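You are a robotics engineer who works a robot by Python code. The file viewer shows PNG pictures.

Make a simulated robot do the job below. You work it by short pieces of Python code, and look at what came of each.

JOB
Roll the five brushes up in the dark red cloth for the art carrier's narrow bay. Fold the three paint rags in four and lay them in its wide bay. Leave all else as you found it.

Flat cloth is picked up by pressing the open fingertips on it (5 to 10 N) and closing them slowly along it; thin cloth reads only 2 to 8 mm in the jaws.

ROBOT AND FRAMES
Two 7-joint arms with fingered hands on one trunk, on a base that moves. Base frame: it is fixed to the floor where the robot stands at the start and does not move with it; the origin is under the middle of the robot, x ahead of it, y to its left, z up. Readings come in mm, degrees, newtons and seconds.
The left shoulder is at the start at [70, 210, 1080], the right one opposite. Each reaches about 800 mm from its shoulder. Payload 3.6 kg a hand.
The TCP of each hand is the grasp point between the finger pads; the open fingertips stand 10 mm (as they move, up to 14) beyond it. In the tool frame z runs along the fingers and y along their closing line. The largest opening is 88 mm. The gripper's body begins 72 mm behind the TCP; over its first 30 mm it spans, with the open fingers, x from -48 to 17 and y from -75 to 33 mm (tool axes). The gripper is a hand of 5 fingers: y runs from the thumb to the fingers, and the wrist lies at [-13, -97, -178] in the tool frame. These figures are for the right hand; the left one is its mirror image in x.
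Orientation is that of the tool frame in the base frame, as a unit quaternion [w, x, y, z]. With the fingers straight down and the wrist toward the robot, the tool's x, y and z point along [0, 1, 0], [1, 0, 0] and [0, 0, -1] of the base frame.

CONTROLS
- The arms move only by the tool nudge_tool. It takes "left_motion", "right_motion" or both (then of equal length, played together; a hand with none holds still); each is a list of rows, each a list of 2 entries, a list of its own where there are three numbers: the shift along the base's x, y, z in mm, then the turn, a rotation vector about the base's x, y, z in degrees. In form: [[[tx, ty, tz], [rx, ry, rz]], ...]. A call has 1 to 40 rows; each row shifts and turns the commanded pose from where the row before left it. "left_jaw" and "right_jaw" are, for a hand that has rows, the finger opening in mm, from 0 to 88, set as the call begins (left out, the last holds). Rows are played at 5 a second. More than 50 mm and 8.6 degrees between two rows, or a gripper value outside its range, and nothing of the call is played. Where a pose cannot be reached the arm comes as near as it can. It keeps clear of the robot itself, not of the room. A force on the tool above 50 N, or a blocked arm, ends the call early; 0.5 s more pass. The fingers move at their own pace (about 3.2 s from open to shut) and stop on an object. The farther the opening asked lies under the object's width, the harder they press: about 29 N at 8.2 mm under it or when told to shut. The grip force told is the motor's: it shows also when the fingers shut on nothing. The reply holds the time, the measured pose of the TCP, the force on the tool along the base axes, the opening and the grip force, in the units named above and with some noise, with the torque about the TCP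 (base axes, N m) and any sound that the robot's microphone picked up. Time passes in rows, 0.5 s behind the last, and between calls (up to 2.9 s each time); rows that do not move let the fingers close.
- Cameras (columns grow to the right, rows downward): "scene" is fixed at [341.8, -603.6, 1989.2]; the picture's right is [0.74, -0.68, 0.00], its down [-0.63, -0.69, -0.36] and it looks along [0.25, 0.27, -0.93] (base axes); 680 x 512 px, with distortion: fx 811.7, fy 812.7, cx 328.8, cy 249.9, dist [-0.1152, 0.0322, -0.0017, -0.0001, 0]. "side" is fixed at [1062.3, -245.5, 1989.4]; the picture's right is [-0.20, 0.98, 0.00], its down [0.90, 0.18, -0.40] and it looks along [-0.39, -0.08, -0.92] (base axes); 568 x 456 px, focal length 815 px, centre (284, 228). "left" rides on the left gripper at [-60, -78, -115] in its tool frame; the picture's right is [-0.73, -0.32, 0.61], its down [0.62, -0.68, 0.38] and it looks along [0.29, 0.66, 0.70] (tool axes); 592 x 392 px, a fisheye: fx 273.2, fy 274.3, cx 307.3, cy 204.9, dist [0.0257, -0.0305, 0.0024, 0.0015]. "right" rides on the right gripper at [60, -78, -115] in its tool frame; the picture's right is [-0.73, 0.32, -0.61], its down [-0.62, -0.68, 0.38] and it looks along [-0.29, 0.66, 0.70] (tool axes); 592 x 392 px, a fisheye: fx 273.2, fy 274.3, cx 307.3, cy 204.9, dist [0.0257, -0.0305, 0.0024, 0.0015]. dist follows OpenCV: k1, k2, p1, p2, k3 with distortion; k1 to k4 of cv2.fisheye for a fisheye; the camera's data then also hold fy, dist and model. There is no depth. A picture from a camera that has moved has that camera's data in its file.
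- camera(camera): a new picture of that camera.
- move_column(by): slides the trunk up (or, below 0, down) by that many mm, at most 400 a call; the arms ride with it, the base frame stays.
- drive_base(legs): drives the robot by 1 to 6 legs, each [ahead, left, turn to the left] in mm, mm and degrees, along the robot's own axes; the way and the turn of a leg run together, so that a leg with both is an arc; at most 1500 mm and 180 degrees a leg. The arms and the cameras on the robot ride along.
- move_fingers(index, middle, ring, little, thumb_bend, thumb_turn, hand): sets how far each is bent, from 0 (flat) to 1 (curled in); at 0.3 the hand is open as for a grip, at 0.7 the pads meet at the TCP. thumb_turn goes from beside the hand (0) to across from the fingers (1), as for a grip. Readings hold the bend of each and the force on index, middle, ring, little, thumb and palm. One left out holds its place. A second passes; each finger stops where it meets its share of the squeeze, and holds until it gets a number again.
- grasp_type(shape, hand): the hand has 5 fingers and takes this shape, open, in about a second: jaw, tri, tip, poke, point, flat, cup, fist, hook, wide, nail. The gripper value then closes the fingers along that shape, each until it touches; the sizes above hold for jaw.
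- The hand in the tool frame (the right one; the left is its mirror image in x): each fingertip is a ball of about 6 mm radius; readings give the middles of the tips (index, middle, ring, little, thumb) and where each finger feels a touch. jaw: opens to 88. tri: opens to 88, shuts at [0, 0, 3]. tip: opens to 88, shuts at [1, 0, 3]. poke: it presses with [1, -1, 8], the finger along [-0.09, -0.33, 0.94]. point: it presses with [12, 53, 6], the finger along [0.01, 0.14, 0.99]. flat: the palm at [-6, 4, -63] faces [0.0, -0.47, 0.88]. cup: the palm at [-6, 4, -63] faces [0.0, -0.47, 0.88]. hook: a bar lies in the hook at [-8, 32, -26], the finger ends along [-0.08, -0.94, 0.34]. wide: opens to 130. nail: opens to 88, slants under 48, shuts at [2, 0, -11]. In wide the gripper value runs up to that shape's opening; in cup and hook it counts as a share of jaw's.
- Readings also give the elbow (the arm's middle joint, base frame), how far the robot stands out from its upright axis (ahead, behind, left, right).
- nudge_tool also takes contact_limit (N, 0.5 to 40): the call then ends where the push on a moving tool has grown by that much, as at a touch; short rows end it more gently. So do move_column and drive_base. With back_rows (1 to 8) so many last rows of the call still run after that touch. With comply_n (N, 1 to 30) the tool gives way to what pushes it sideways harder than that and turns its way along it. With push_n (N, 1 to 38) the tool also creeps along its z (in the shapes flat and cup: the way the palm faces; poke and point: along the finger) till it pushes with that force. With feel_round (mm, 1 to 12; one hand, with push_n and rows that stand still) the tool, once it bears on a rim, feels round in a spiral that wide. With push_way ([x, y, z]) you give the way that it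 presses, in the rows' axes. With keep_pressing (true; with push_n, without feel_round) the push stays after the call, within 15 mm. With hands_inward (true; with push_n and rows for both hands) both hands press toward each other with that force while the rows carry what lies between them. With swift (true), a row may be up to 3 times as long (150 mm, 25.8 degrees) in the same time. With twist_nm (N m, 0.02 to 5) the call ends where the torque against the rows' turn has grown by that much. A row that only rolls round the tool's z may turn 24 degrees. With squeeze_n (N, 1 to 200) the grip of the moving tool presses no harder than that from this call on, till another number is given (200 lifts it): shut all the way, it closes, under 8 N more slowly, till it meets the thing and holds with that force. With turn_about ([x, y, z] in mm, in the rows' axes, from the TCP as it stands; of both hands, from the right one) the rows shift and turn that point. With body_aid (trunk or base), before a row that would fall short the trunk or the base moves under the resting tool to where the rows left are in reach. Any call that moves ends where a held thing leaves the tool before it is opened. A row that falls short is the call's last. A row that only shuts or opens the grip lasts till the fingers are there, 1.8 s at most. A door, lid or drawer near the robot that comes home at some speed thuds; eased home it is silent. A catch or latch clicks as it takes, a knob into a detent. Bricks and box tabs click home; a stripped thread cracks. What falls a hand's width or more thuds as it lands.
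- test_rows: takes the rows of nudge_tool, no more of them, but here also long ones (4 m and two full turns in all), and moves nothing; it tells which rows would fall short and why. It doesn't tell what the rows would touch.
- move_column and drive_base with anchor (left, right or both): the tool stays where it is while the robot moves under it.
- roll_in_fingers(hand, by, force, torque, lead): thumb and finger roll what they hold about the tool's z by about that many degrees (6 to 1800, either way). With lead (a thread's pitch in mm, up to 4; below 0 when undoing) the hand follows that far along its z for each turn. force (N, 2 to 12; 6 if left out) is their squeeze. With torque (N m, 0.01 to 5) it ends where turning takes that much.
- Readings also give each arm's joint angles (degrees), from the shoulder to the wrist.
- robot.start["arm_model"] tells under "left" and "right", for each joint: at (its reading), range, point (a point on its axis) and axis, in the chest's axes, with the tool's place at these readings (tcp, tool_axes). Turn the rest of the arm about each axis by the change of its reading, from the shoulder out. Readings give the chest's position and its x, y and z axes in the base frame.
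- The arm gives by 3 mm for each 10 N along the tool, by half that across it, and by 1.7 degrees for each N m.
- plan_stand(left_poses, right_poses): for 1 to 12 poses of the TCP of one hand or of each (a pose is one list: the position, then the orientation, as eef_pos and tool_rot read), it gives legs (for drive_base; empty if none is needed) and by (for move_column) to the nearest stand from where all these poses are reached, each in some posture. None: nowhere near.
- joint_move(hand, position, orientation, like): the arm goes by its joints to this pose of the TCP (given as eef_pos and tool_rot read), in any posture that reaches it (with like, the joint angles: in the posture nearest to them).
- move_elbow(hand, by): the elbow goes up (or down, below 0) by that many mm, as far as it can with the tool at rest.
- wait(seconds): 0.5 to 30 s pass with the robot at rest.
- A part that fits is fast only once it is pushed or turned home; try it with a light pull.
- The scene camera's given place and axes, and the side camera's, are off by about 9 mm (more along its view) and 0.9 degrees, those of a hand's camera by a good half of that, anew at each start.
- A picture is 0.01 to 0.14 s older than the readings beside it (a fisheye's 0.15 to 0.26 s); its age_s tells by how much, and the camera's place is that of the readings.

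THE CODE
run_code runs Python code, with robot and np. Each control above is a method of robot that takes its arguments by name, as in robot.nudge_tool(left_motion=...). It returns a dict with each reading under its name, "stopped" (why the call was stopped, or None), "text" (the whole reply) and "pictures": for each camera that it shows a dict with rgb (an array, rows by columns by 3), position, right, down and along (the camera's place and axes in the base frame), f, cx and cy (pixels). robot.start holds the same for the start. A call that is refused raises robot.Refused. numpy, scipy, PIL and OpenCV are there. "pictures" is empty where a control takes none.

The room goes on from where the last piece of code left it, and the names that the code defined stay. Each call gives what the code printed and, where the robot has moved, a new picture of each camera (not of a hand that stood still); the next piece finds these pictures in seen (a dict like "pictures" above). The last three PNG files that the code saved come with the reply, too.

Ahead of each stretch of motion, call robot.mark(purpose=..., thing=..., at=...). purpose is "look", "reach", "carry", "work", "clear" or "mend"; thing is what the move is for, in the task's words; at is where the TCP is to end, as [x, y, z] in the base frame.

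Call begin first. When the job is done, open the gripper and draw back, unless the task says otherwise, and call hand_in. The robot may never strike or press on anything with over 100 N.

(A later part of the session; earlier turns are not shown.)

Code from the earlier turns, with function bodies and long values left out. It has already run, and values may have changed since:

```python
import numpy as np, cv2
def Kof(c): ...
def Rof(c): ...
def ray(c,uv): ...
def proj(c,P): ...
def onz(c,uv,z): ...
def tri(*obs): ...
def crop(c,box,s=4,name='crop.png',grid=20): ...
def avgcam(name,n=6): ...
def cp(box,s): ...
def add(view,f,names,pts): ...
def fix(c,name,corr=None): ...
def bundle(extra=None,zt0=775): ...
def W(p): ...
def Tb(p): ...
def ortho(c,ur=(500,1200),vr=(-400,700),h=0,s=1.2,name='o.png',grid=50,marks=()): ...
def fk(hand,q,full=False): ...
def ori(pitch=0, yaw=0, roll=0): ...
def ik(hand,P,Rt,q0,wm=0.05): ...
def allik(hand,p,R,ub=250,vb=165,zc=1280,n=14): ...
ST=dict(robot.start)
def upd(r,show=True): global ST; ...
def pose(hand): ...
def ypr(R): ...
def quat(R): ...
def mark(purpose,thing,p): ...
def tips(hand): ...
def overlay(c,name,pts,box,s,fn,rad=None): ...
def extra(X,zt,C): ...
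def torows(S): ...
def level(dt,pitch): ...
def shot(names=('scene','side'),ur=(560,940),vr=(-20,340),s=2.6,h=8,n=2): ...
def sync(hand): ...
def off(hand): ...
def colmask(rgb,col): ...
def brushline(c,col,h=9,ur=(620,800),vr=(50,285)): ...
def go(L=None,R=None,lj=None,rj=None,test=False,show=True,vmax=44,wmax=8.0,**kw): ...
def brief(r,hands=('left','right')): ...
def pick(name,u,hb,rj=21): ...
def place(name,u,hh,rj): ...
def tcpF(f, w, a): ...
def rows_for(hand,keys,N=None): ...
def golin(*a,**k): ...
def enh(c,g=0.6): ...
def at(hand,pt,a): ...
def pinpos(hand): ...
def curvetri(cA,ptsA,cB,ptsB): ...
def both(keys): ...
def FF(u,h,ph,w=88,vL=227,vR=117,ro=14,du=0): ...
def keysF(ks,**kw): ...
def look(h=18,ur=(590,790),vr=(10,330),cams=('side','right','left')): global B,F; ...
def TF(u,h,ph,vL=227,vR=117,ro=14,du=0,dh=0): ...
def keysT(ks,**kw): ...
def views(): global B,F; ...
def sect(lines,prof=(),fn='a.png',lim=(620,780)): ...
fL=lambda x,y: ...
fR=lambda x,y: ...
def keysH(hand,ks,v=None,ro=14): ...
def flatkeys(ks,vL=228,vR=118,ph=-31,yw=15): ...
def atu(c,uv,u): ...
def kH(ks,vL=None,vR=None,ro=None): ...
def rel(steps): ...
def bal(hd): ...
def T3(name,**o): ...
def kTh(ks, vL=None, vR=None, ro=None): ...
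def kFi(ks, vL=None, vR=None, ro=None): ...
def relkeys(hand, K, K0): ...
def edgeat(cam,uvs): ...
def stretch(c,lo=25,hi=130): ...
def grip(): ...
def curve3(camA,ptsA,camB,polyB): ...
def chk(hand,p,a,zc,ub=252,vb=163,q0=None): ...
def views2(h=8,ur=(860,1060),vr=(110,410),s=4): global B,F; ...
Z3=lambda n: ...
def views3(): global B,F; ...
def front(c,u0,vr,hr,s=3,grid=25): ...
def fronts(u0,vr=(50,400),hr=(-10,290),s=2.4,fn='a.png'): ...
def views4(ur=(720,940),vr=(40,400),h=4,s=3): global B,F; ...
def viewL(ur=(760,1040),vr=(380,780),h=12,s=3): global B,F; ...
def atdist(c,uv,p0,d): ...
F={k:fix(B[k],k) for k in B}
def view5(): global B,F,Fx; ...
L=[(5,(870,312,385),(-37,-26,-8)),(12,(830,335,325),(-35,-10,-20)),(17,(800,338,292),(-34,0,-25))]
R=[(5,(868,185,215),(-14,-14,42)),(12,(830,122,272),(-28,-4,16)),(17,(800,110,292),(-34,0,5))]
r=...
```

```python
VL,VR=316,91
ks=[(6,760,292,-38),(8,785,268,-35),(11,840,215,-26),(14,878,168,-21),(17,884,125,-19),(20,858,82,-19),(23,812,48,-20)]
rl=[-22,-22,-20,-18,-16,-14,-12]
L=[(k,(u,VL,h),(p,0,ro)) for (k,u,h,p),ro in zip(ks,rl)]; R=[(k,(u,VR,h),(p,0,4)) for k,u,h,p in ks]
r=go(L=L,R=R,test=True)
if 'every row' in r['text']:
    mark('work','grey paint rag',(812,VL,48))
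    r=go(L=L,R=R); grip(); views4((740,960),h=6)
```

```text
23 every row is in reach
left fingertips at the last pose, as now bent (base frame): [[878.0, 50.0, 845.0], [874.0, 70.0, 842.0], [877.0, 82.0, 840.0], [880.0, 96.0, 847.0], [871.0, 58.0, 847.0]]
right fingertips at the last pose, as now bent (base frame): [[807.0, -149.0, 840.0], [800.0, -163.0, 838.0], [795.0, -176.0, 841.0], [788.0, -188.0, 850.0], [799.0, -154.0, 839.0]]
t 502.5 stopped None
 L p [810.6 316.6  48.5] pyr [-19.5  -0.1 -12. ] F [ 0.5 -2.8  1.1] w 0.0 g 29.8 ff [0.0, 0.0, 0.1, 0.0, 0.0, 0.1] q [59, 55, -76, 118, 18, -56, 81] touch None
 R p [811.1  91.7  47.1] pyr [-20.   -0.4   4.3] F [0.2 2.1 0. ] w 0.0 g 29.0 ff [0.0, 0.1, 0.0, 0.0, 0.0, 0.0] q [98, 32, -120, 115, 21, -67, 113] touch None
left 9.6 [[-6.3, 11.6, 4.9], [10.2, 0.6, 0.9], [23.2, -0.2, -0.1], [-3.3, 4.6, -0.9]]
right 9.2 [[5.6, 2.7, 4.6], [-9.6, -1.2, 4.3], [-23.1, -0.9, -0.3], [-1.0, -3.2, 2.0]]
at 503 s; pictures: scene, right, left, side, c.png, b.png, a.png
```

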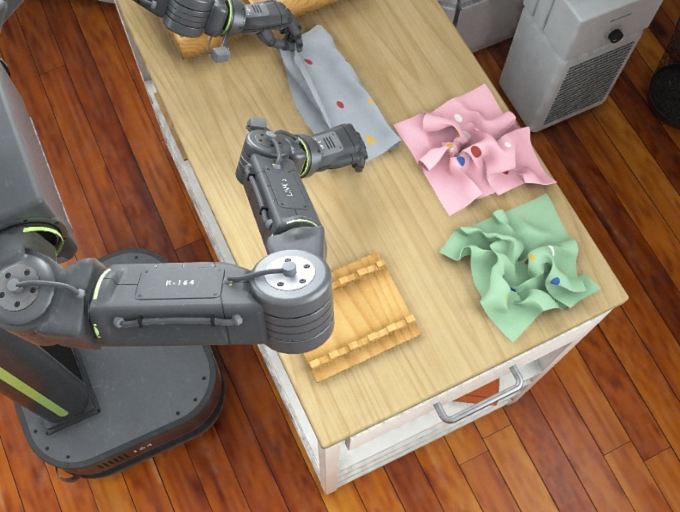

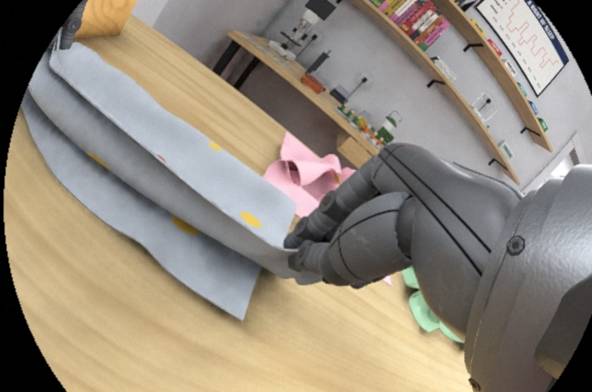

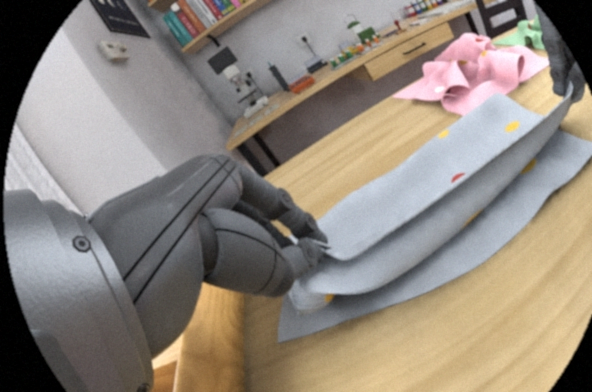

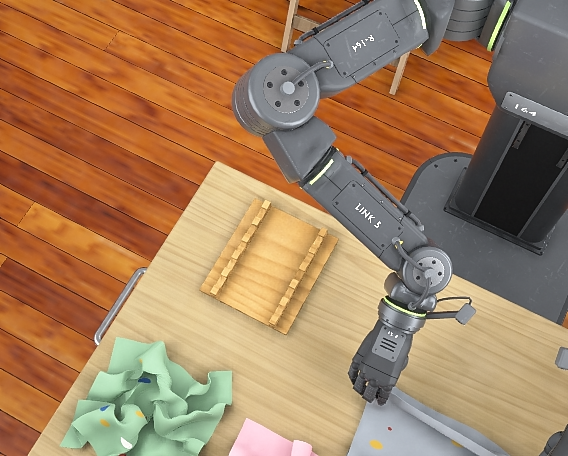

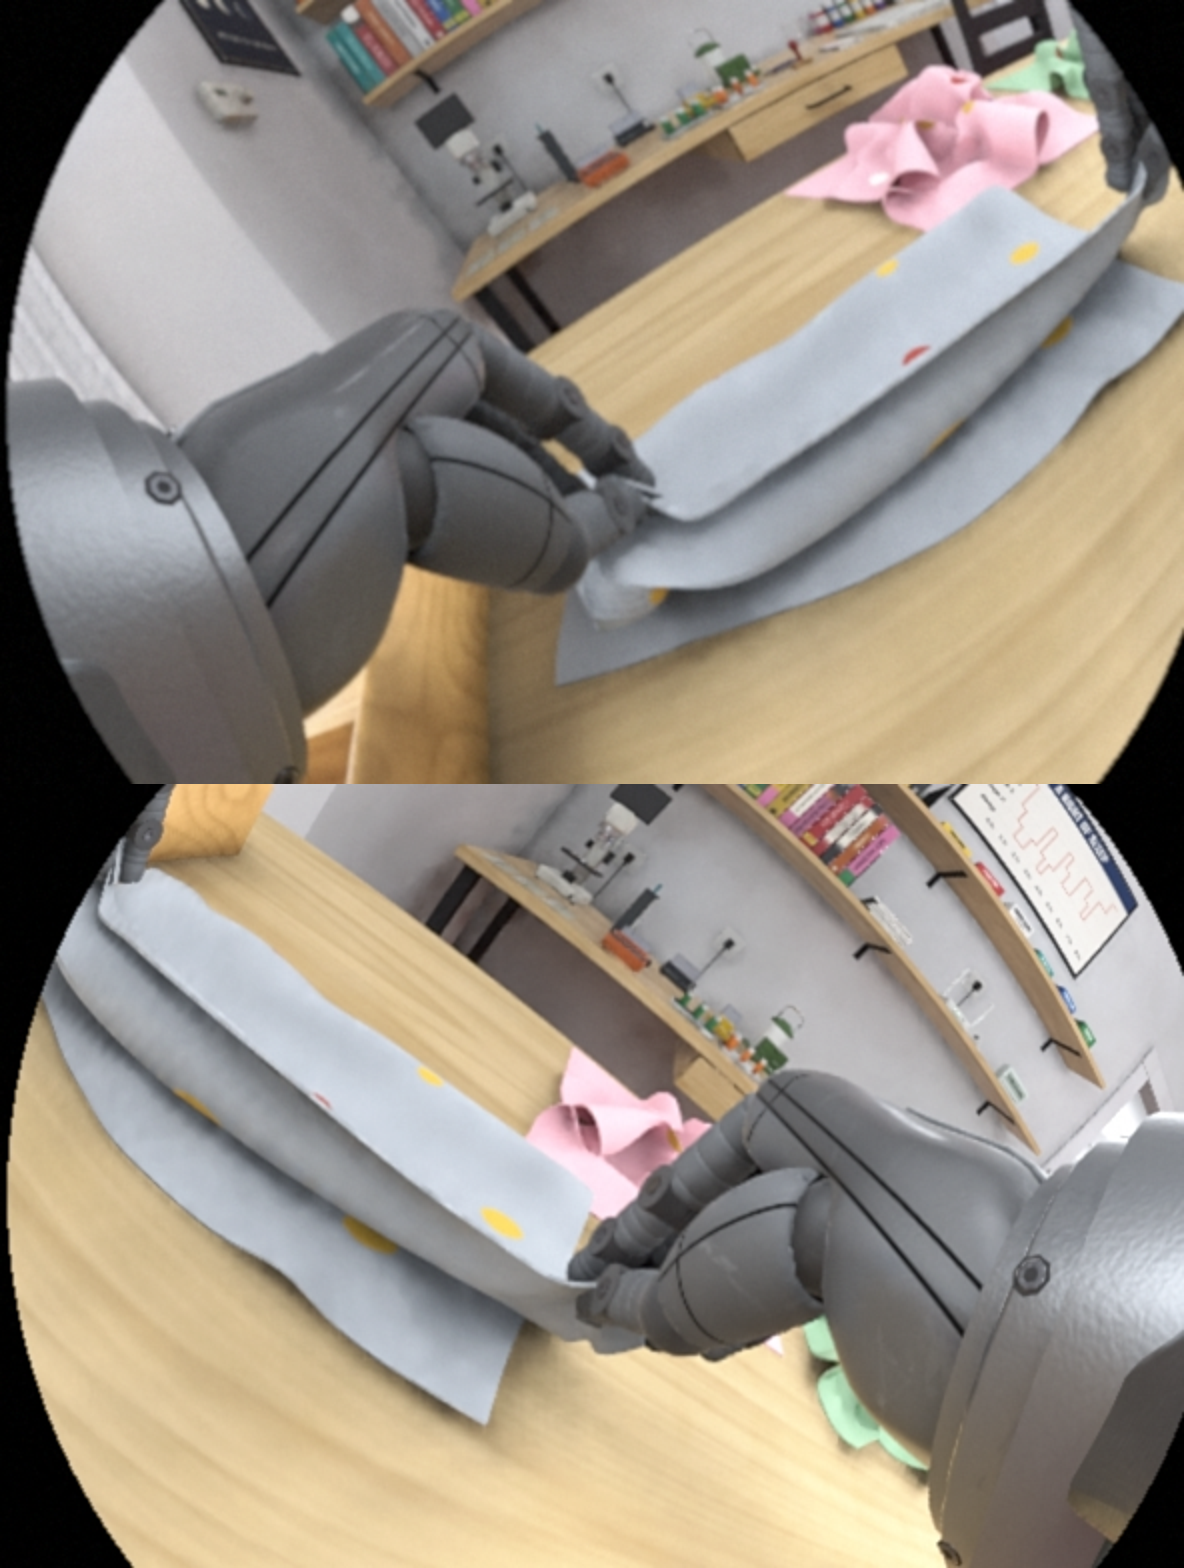

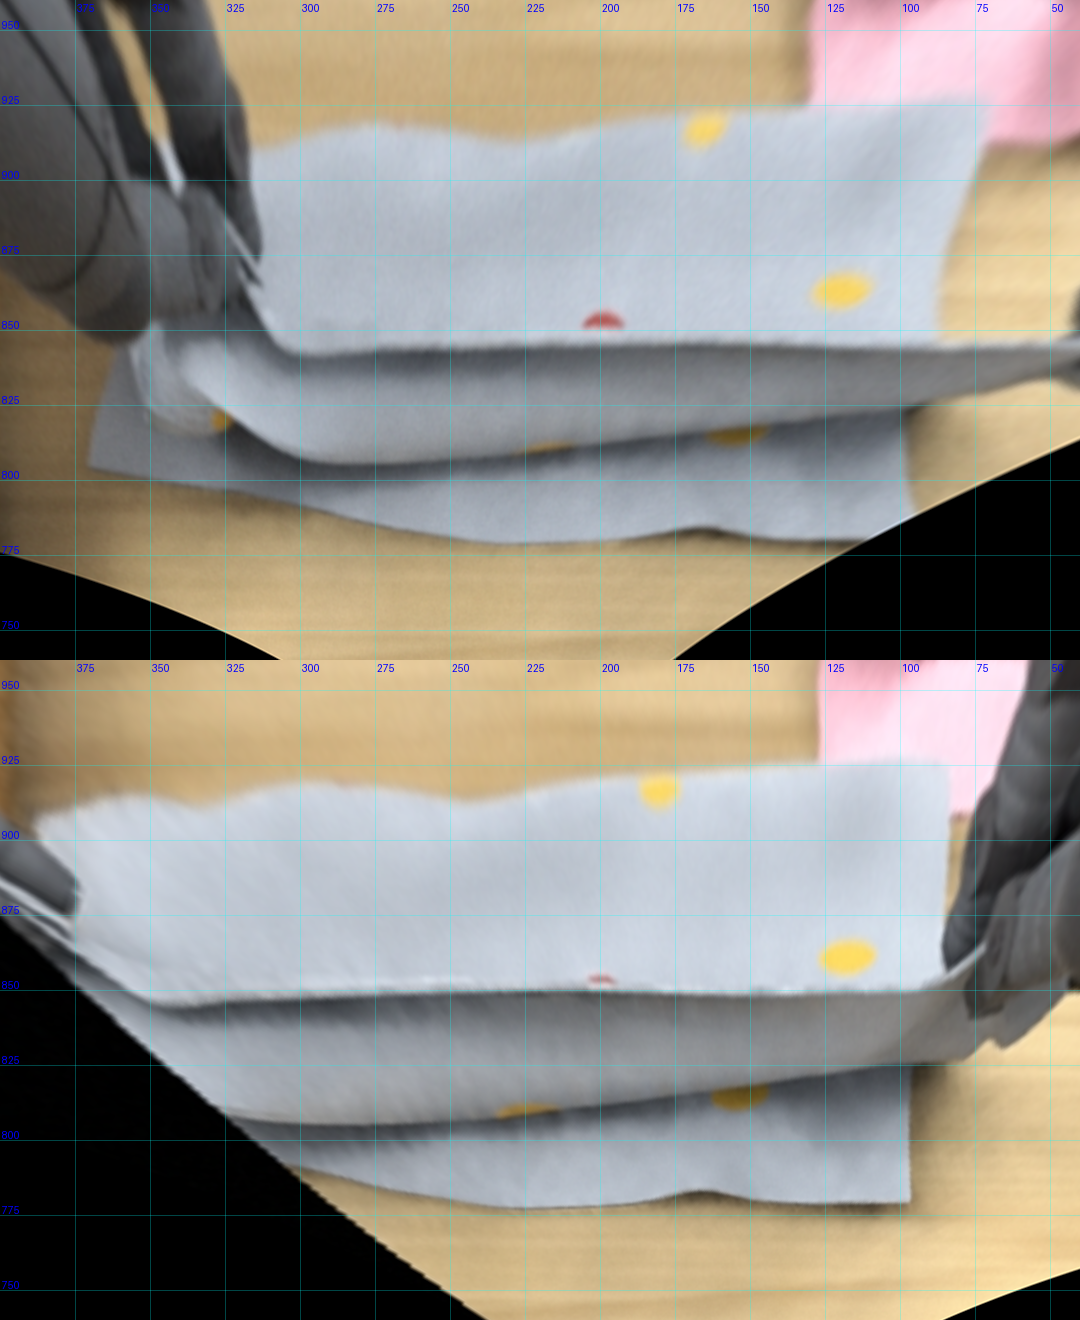

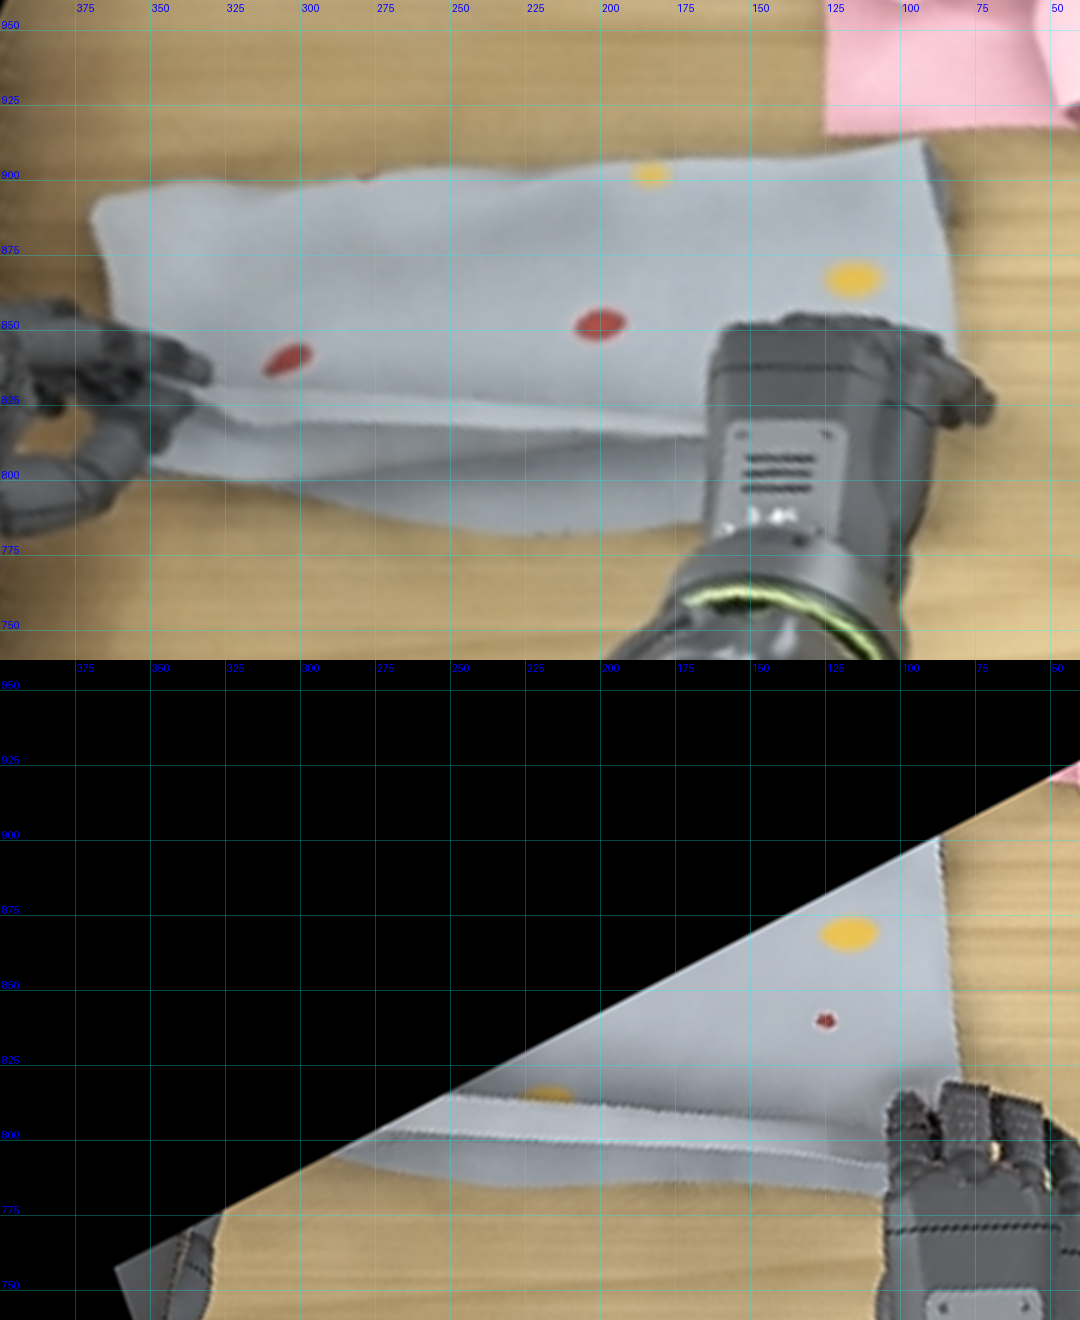

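```python
c=avgcam('left',8); crop(enh(c,.7),(250,200,450,360),7,'a.png',10)
c=avgcam('right',8); crop(enh(c,.7),(0,20,160,220),6,'b.png',10)
c=avgcam('scene',8); crop(enh(c,.7),(260,10,360,110),10,'c.png',10)
```

```text
at 503 s; pictures: a.png, b.png, c.png
```

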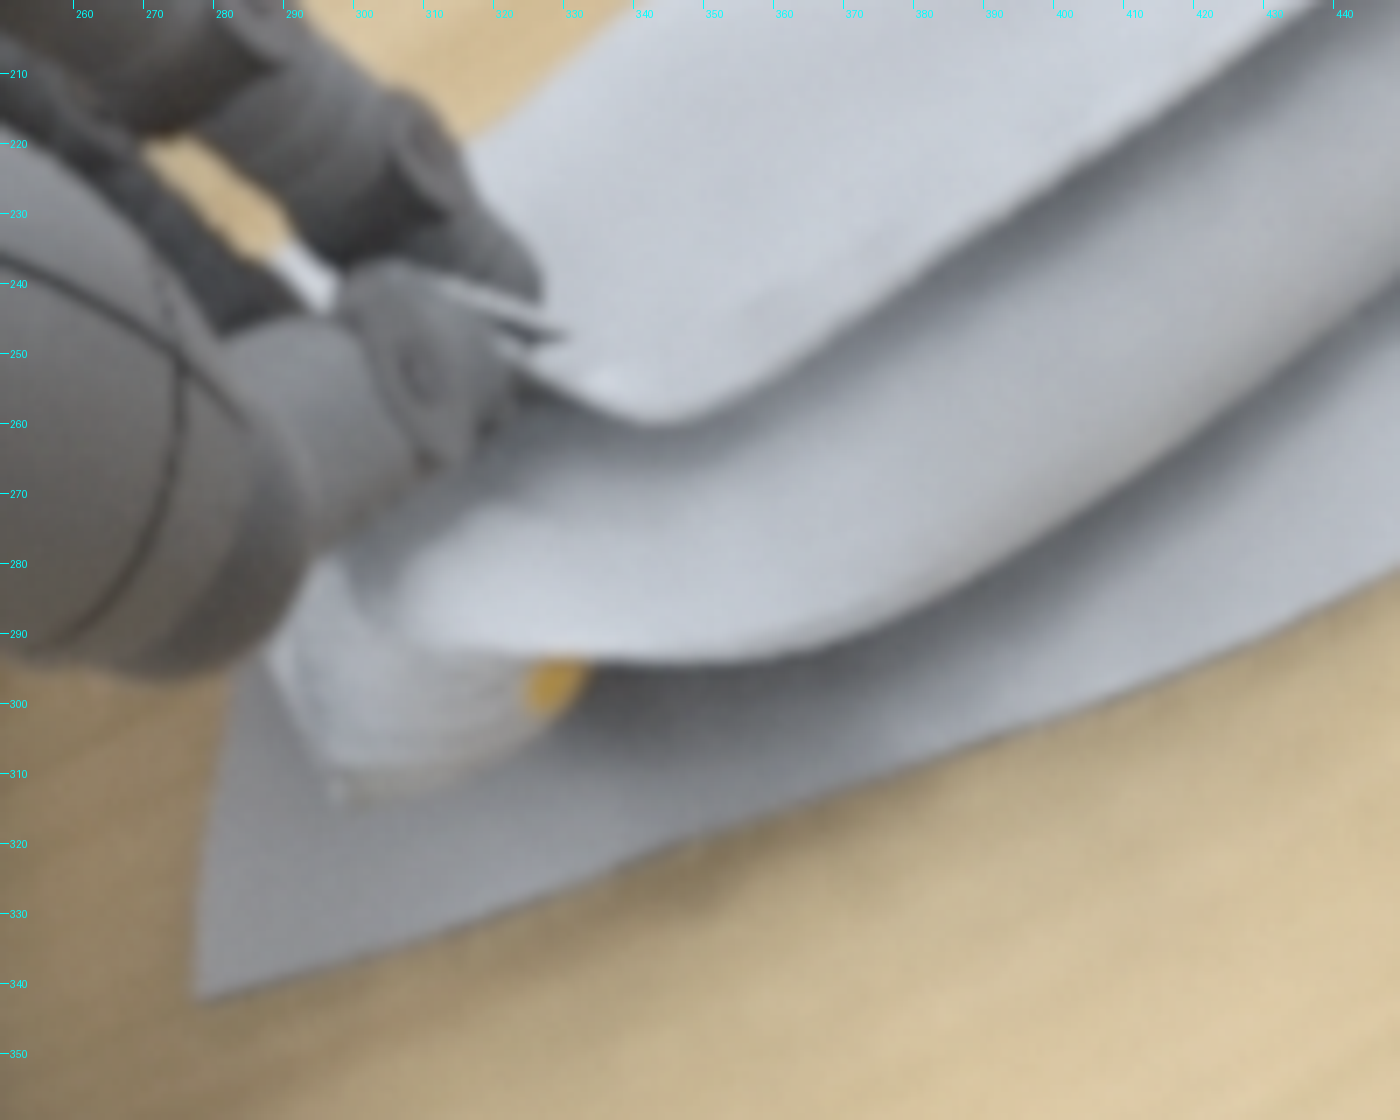

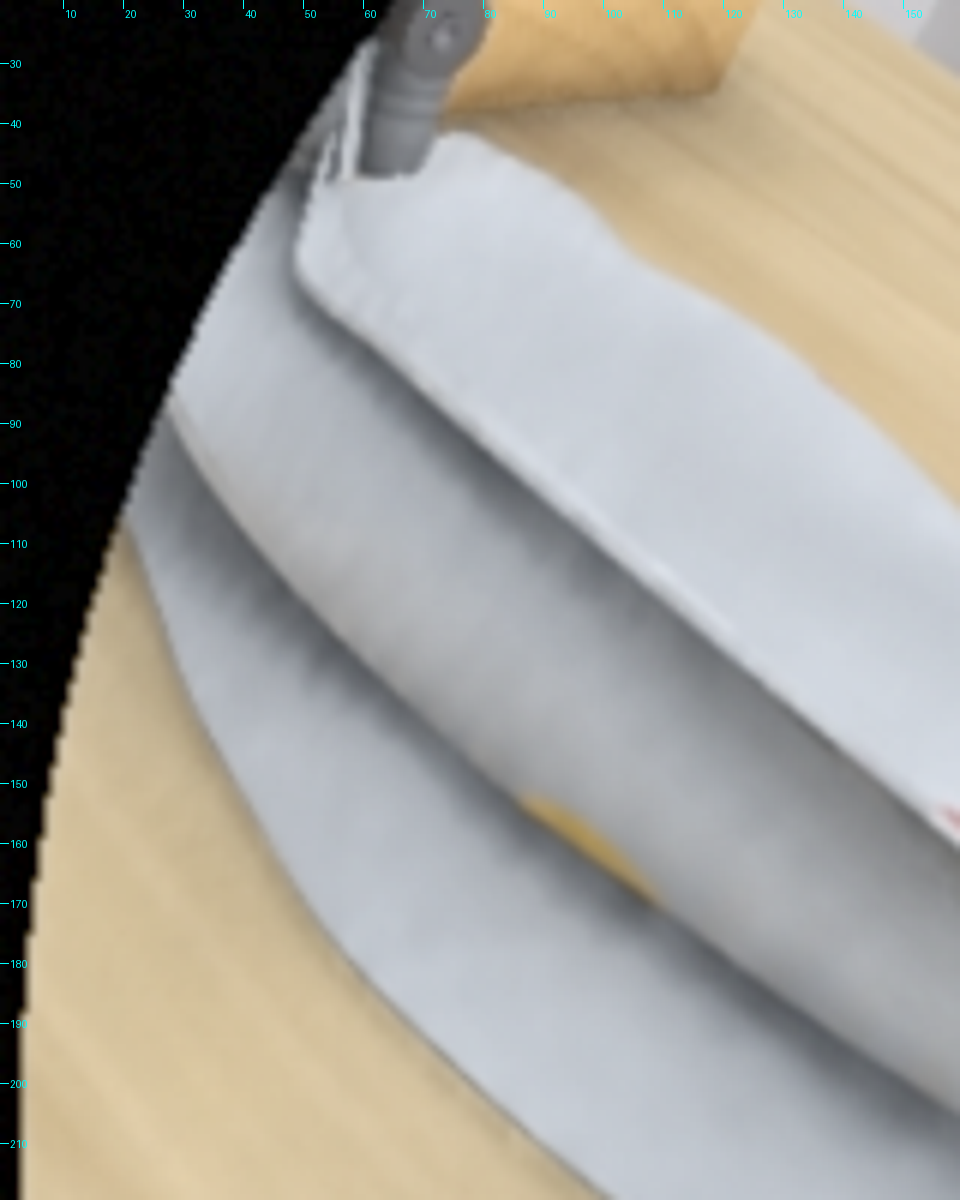

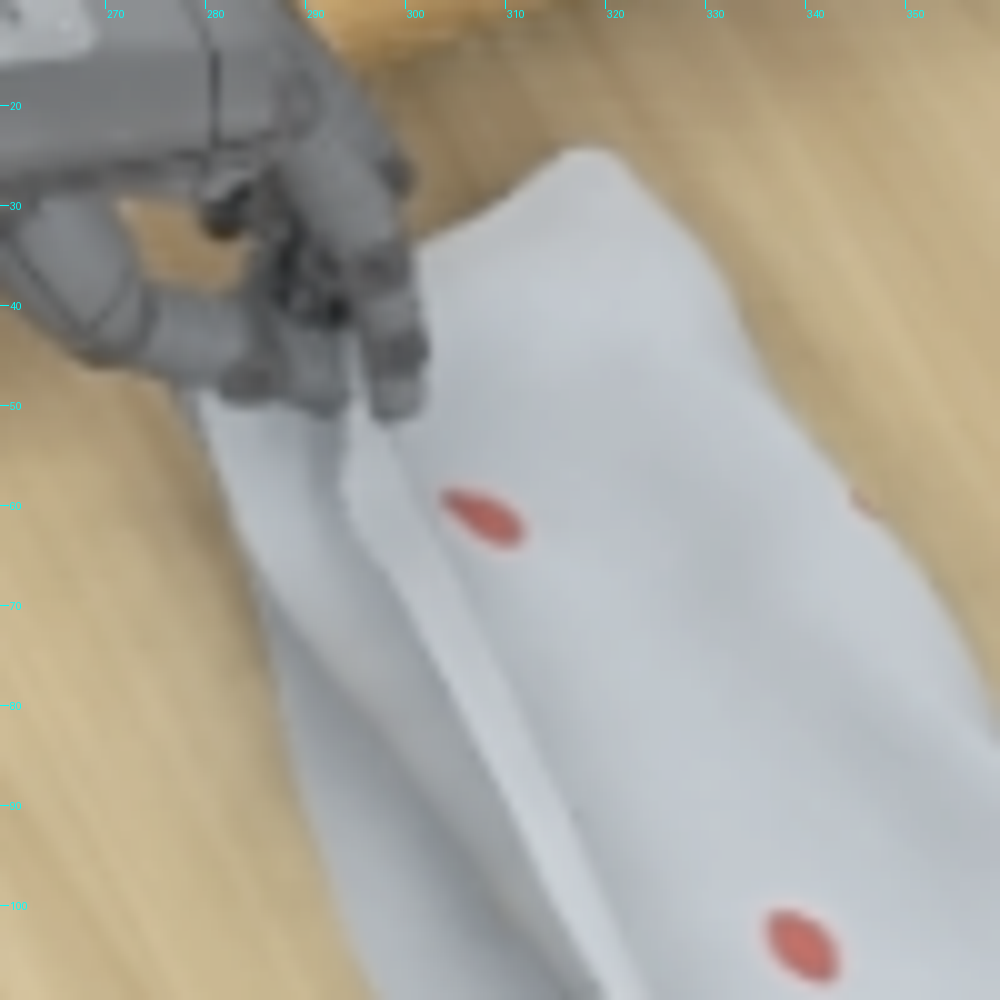

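```python
L=[(3,(826,VL+4,102),(-20,0,-20)),(6,(872,VL+8,140),(-20,0,-28)),(9,(922,VL+10,148),(-18,0,-32))]
R=[(3,(826,VR+5,100),(-20,0,4)),(6,(864,VR+10,134),(-20,0,4)),(9,(905,VR+12,143),(-18,0,4))]
r=go(L=L,R=R,test=True)
if 'every row' in r['text']:
    mark('mend','grey paint rag',(922,VL+10,148))
    r=go(L=L,R=R); grip(); views4((740,980),h=5)
```

```text
9 every row is in reach
left fingertips at the last pose, as now bent (base frame): [[985.0, 27.0, 947.0], [982.0, 45.0, 939.0], [987.0, 56.0, 933.0], [991.0, 70.0, 935.0], [979.0, 35.0, 948.0]]
right fingertips at the last pose, as now bent (base frame): [[900.0, -165.0, 935.0], [892.0, -180.0, 933.0], [887.0, -192.0, 936.0], [881.0, -204.0, 945.0], [891.0, -170.0, 935.0]]
t 504.8 stopped None
 L p [921.  327.3 148.4] pyr [-17.6  -0.1 -31.8] F [ 0.7 -2.6  0.5] w 0.0 g 29.2 ff [0.0, 0.0, 0.0, 0.0, 0.0, 0.0] q [76, 50, -76, 90, 64, -33, 53] touch None
 R p [904.8 104.1 141.9] pyr [-17.8  -0.3   4.3] F [-0.7  0.5 -0.5] w 0.0 g 28.8 ff [0.0, 0.1, 0.0, 0.1, 0.0, 0.0] q [107, 26, -115, 94, 46, -54, 92] touch None
left 10.0 [[-6.3, 11.6, 4.9], [10.2, 0.6, 0.9], [23.2, -0.2, -0.1], [-2.1, 3.9, 0.0]]
right 9.4 [[6.3, 2.4, 3.7], [-9.6, -1.2, 4.3], [-23.1, -0.9, -0.3], [-1.0, -3.2, 2.0]]
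at 506 s; pictures: scene, right, left, side, c.png, b.png, a.png
```

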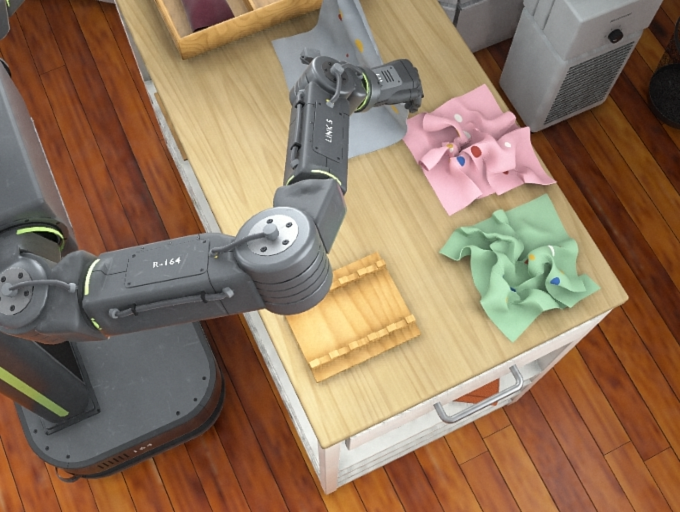

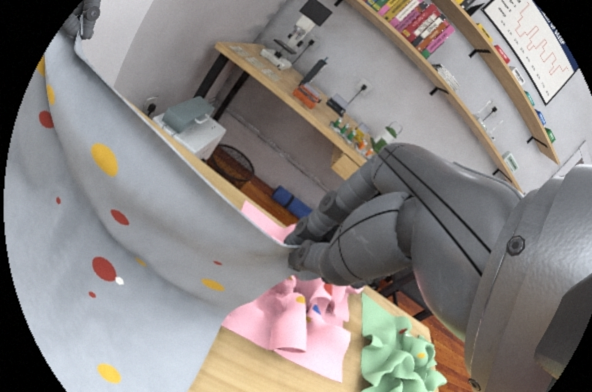

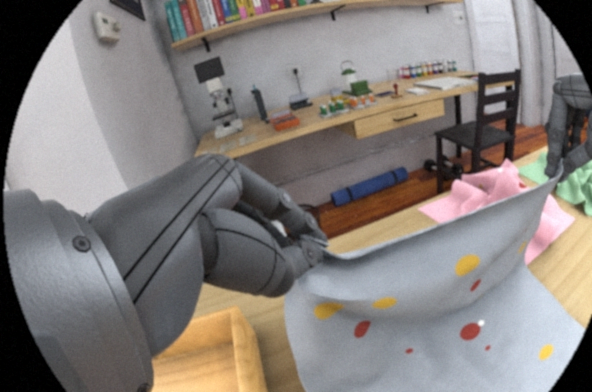

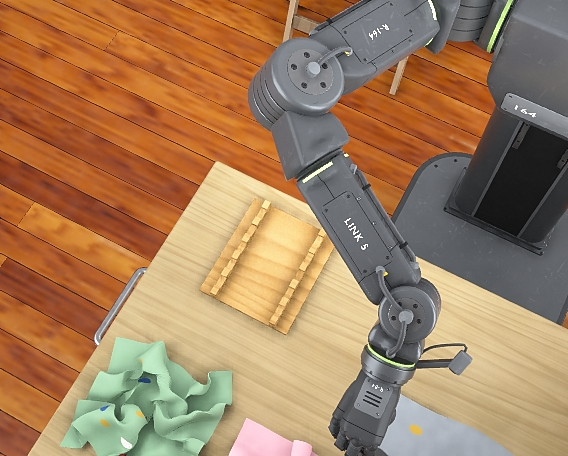

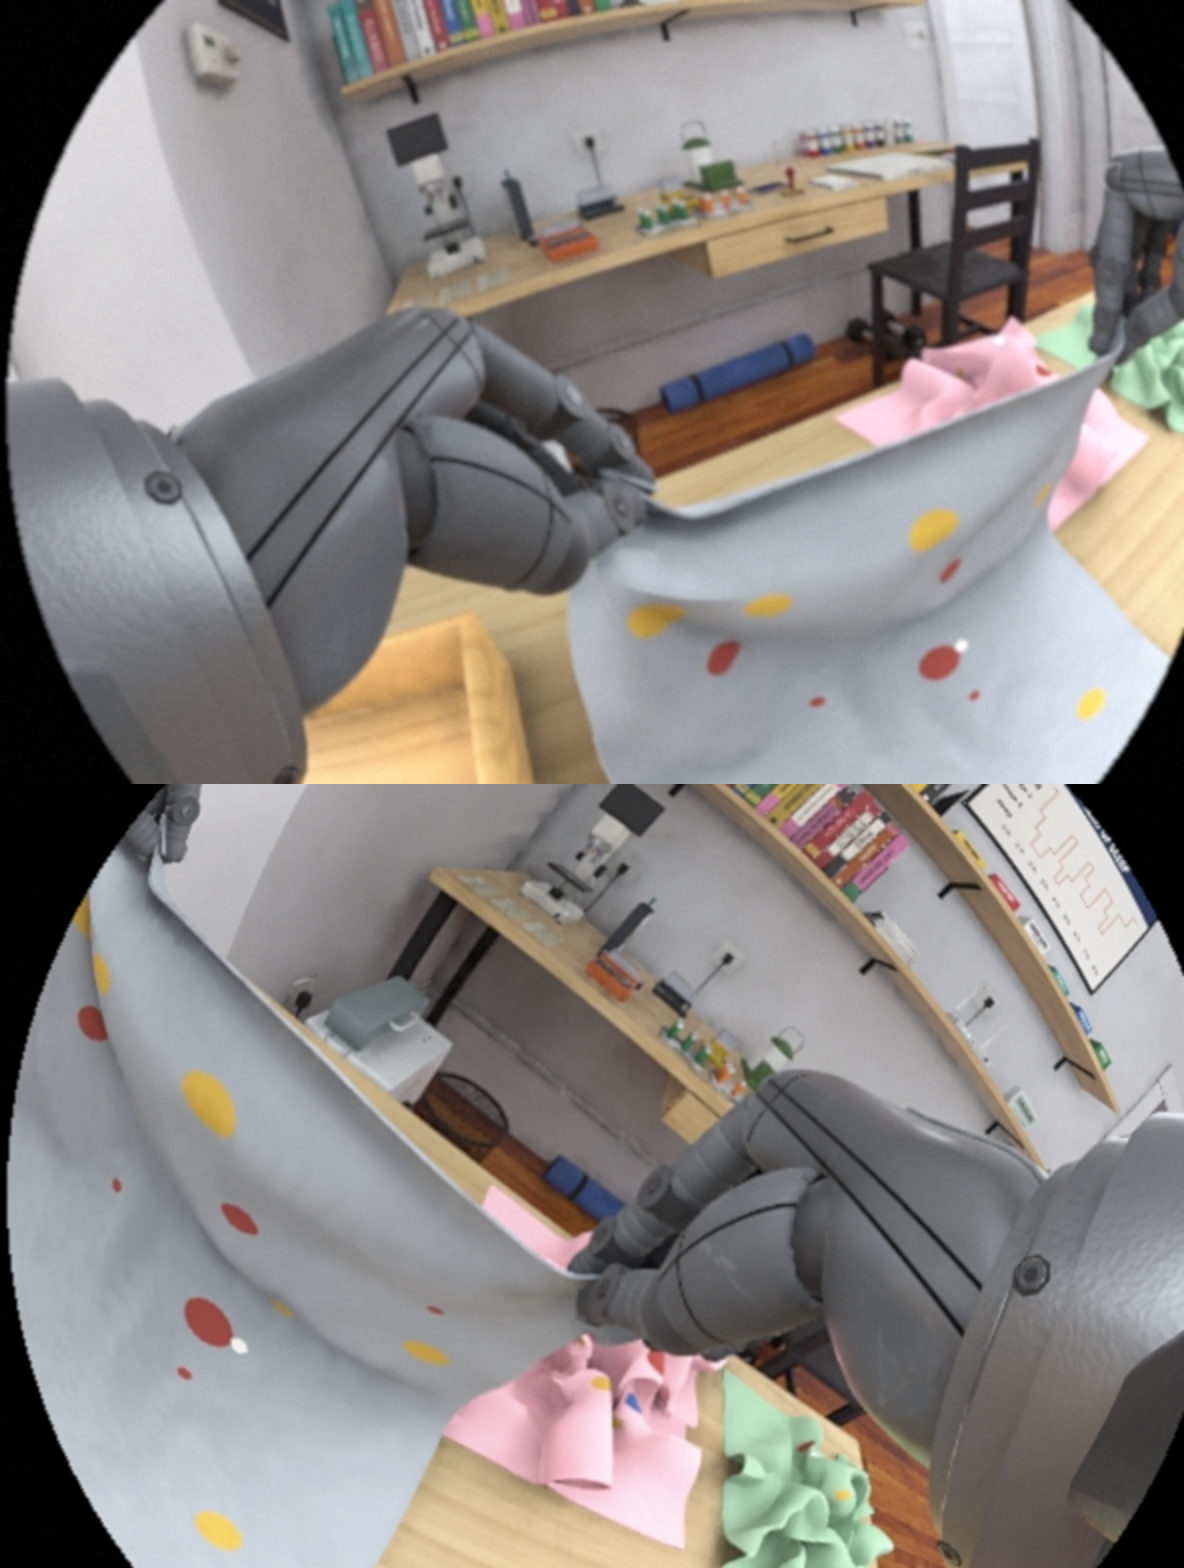

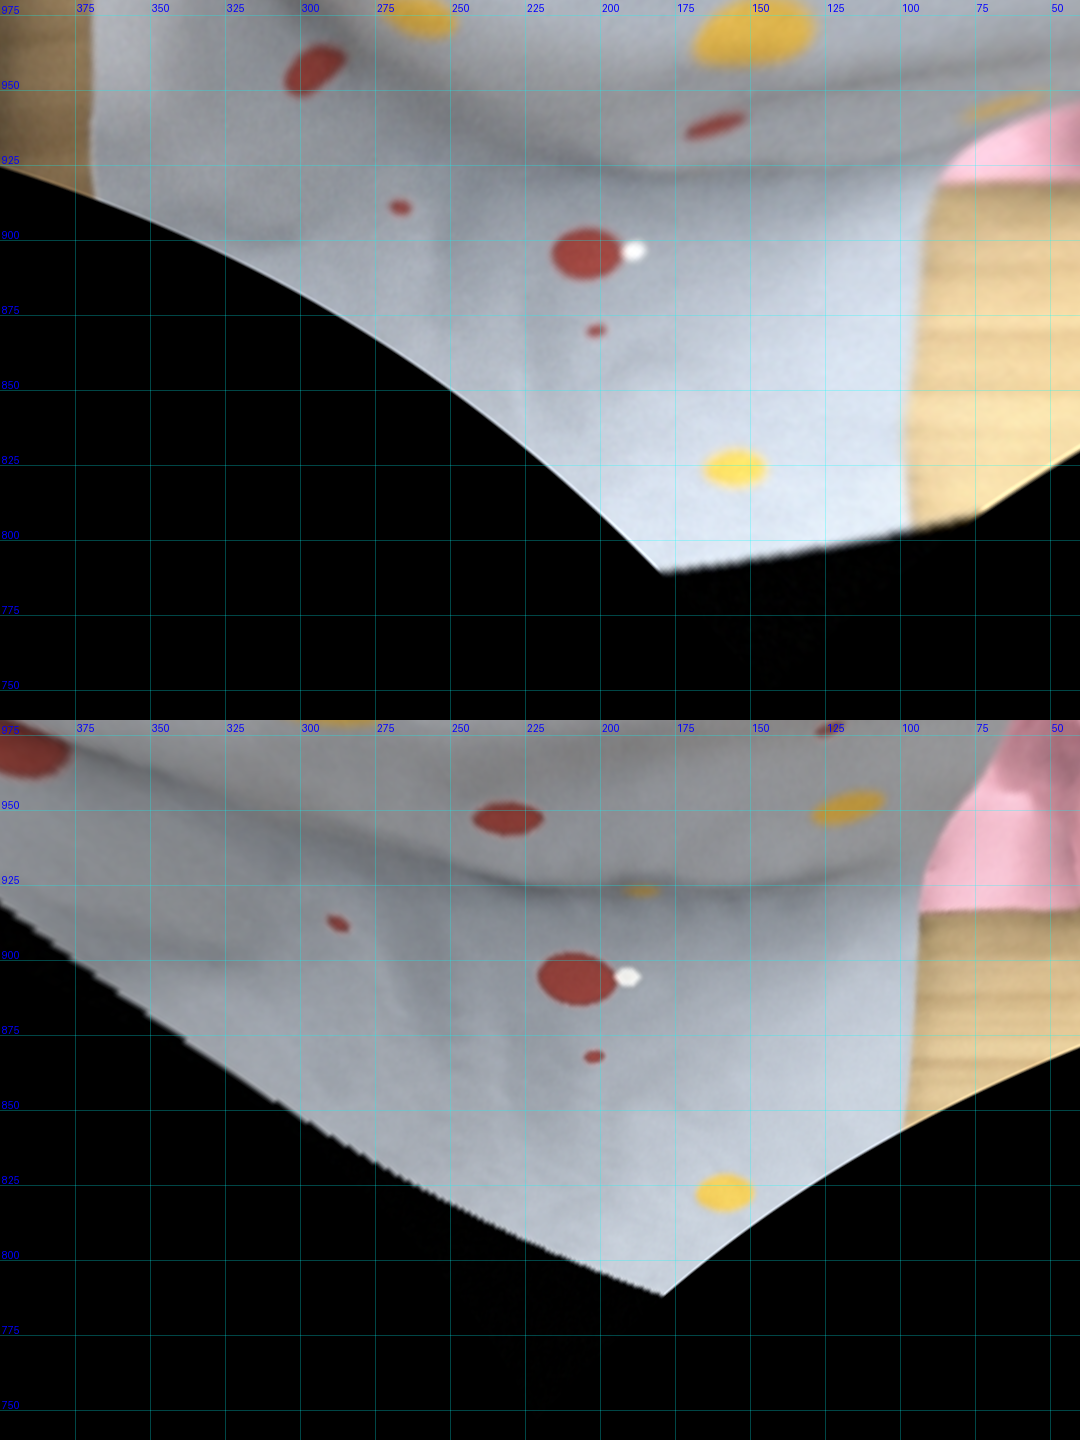

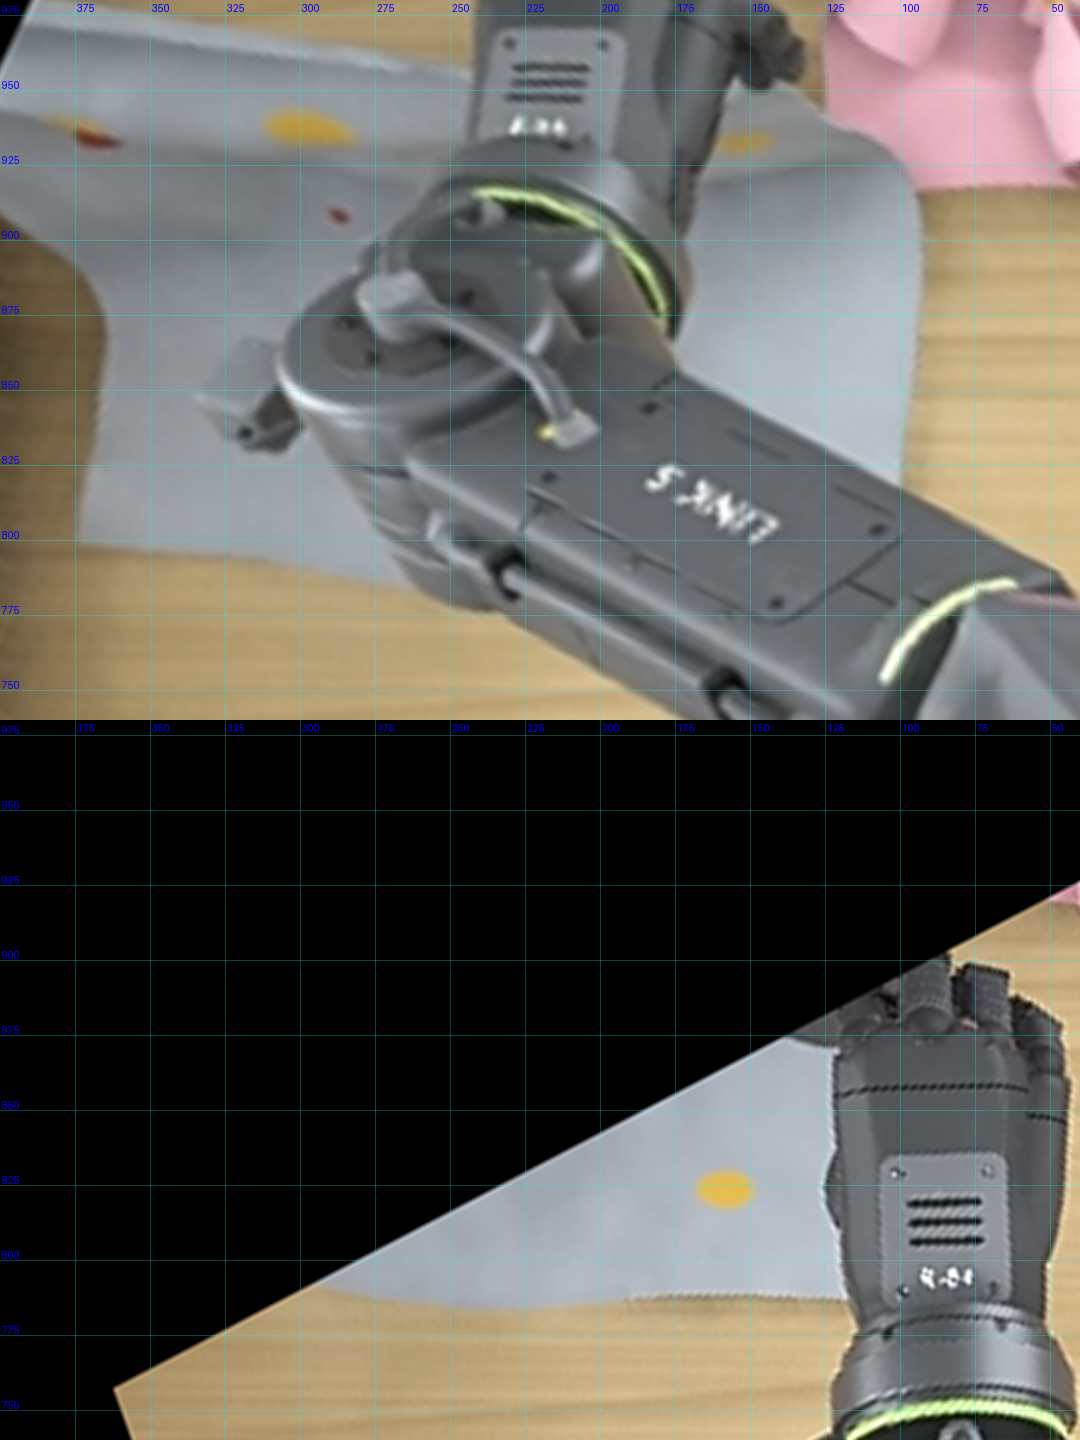

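```python
L=[(3,(948,329,108),(-16,-15,-32)),(6,(900,331,108),(-20,-30,-28)),(9,(848,332,92),(-23,-42,-22)),(12,(815,333,66),(-25,-52,-17)),(14,(804,333,50),(-25,-55,-15))]
R=[(3,(918,107,128),(-18,0,4)),(6,(872,108,122),(-22,0,4)),(9,(826,108,98),(-28,0,4)),(12,(800,108,62),(-32,0,4)),(14,(793,108,44),(-34,0,4))]
r=go(L=L,R=R,test=True)
if 'every row' in r['text']:
    mark('work','grey paint rag',(804,333,50))
    r=go(L=L,R=R); grip(); views4((740,980),h=6)
```

```text
14 every row is in reach
left fingertips at the last pose, as now bent (base frame): [[862.0, 67.0, 848.0], [876.0, 81.0, 843.0], [888.0, 84.0, 841.0], [901.0, 90.0, 847.0], [865.0, 76.0, 849.0]]
right fingertips at the last pose, as now bent (base frame): [[794.0, -127.0, 837.0], [788.0, -142.0, 835.0], [782.0, -154.0, 837.0], [774.0, -166.0, 845.0], [787.0, -132.0, 835.0]]
t 508.9 stopped None
 L p [803.1 334.7  50.1] pyr [-24.5 -54.9 -15.2] F [ 1.3 -2.8  1.4] w 0.0 g 29.1 ff [0.1, 0.0, 0.1, 0.0, 0.1, 0.1] q [52, 54, -57, 88, 122, -47, -48] touch None
 R p [792.2 108.7  42.9] pyr [-33.8   0.1   3.8] F [-1.1  0.4  0.4] w 0.0 g 29.4 ff [0.0, 0.0, 0.0, 0.1, 0.0, 0.0] q [102, 21, -135, 119, 6, -81, 133] touch None
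left 10.0 [[-6.3, 11.6, 4.9], [10.2, -1.2, 1.0], [23.1, -1.1, -0.3], [-2.1, 3.9, 0.0]]
right 8.2 [[5.2, 2.0, 3.0], [-9.6, -1.2, 4.3], [-23.1, -0.9, -0.3], [-1.0, -3.2, 2.0]]
at 509 s; pictures: scene, right, left, side, c.png, b.png, a.png
```

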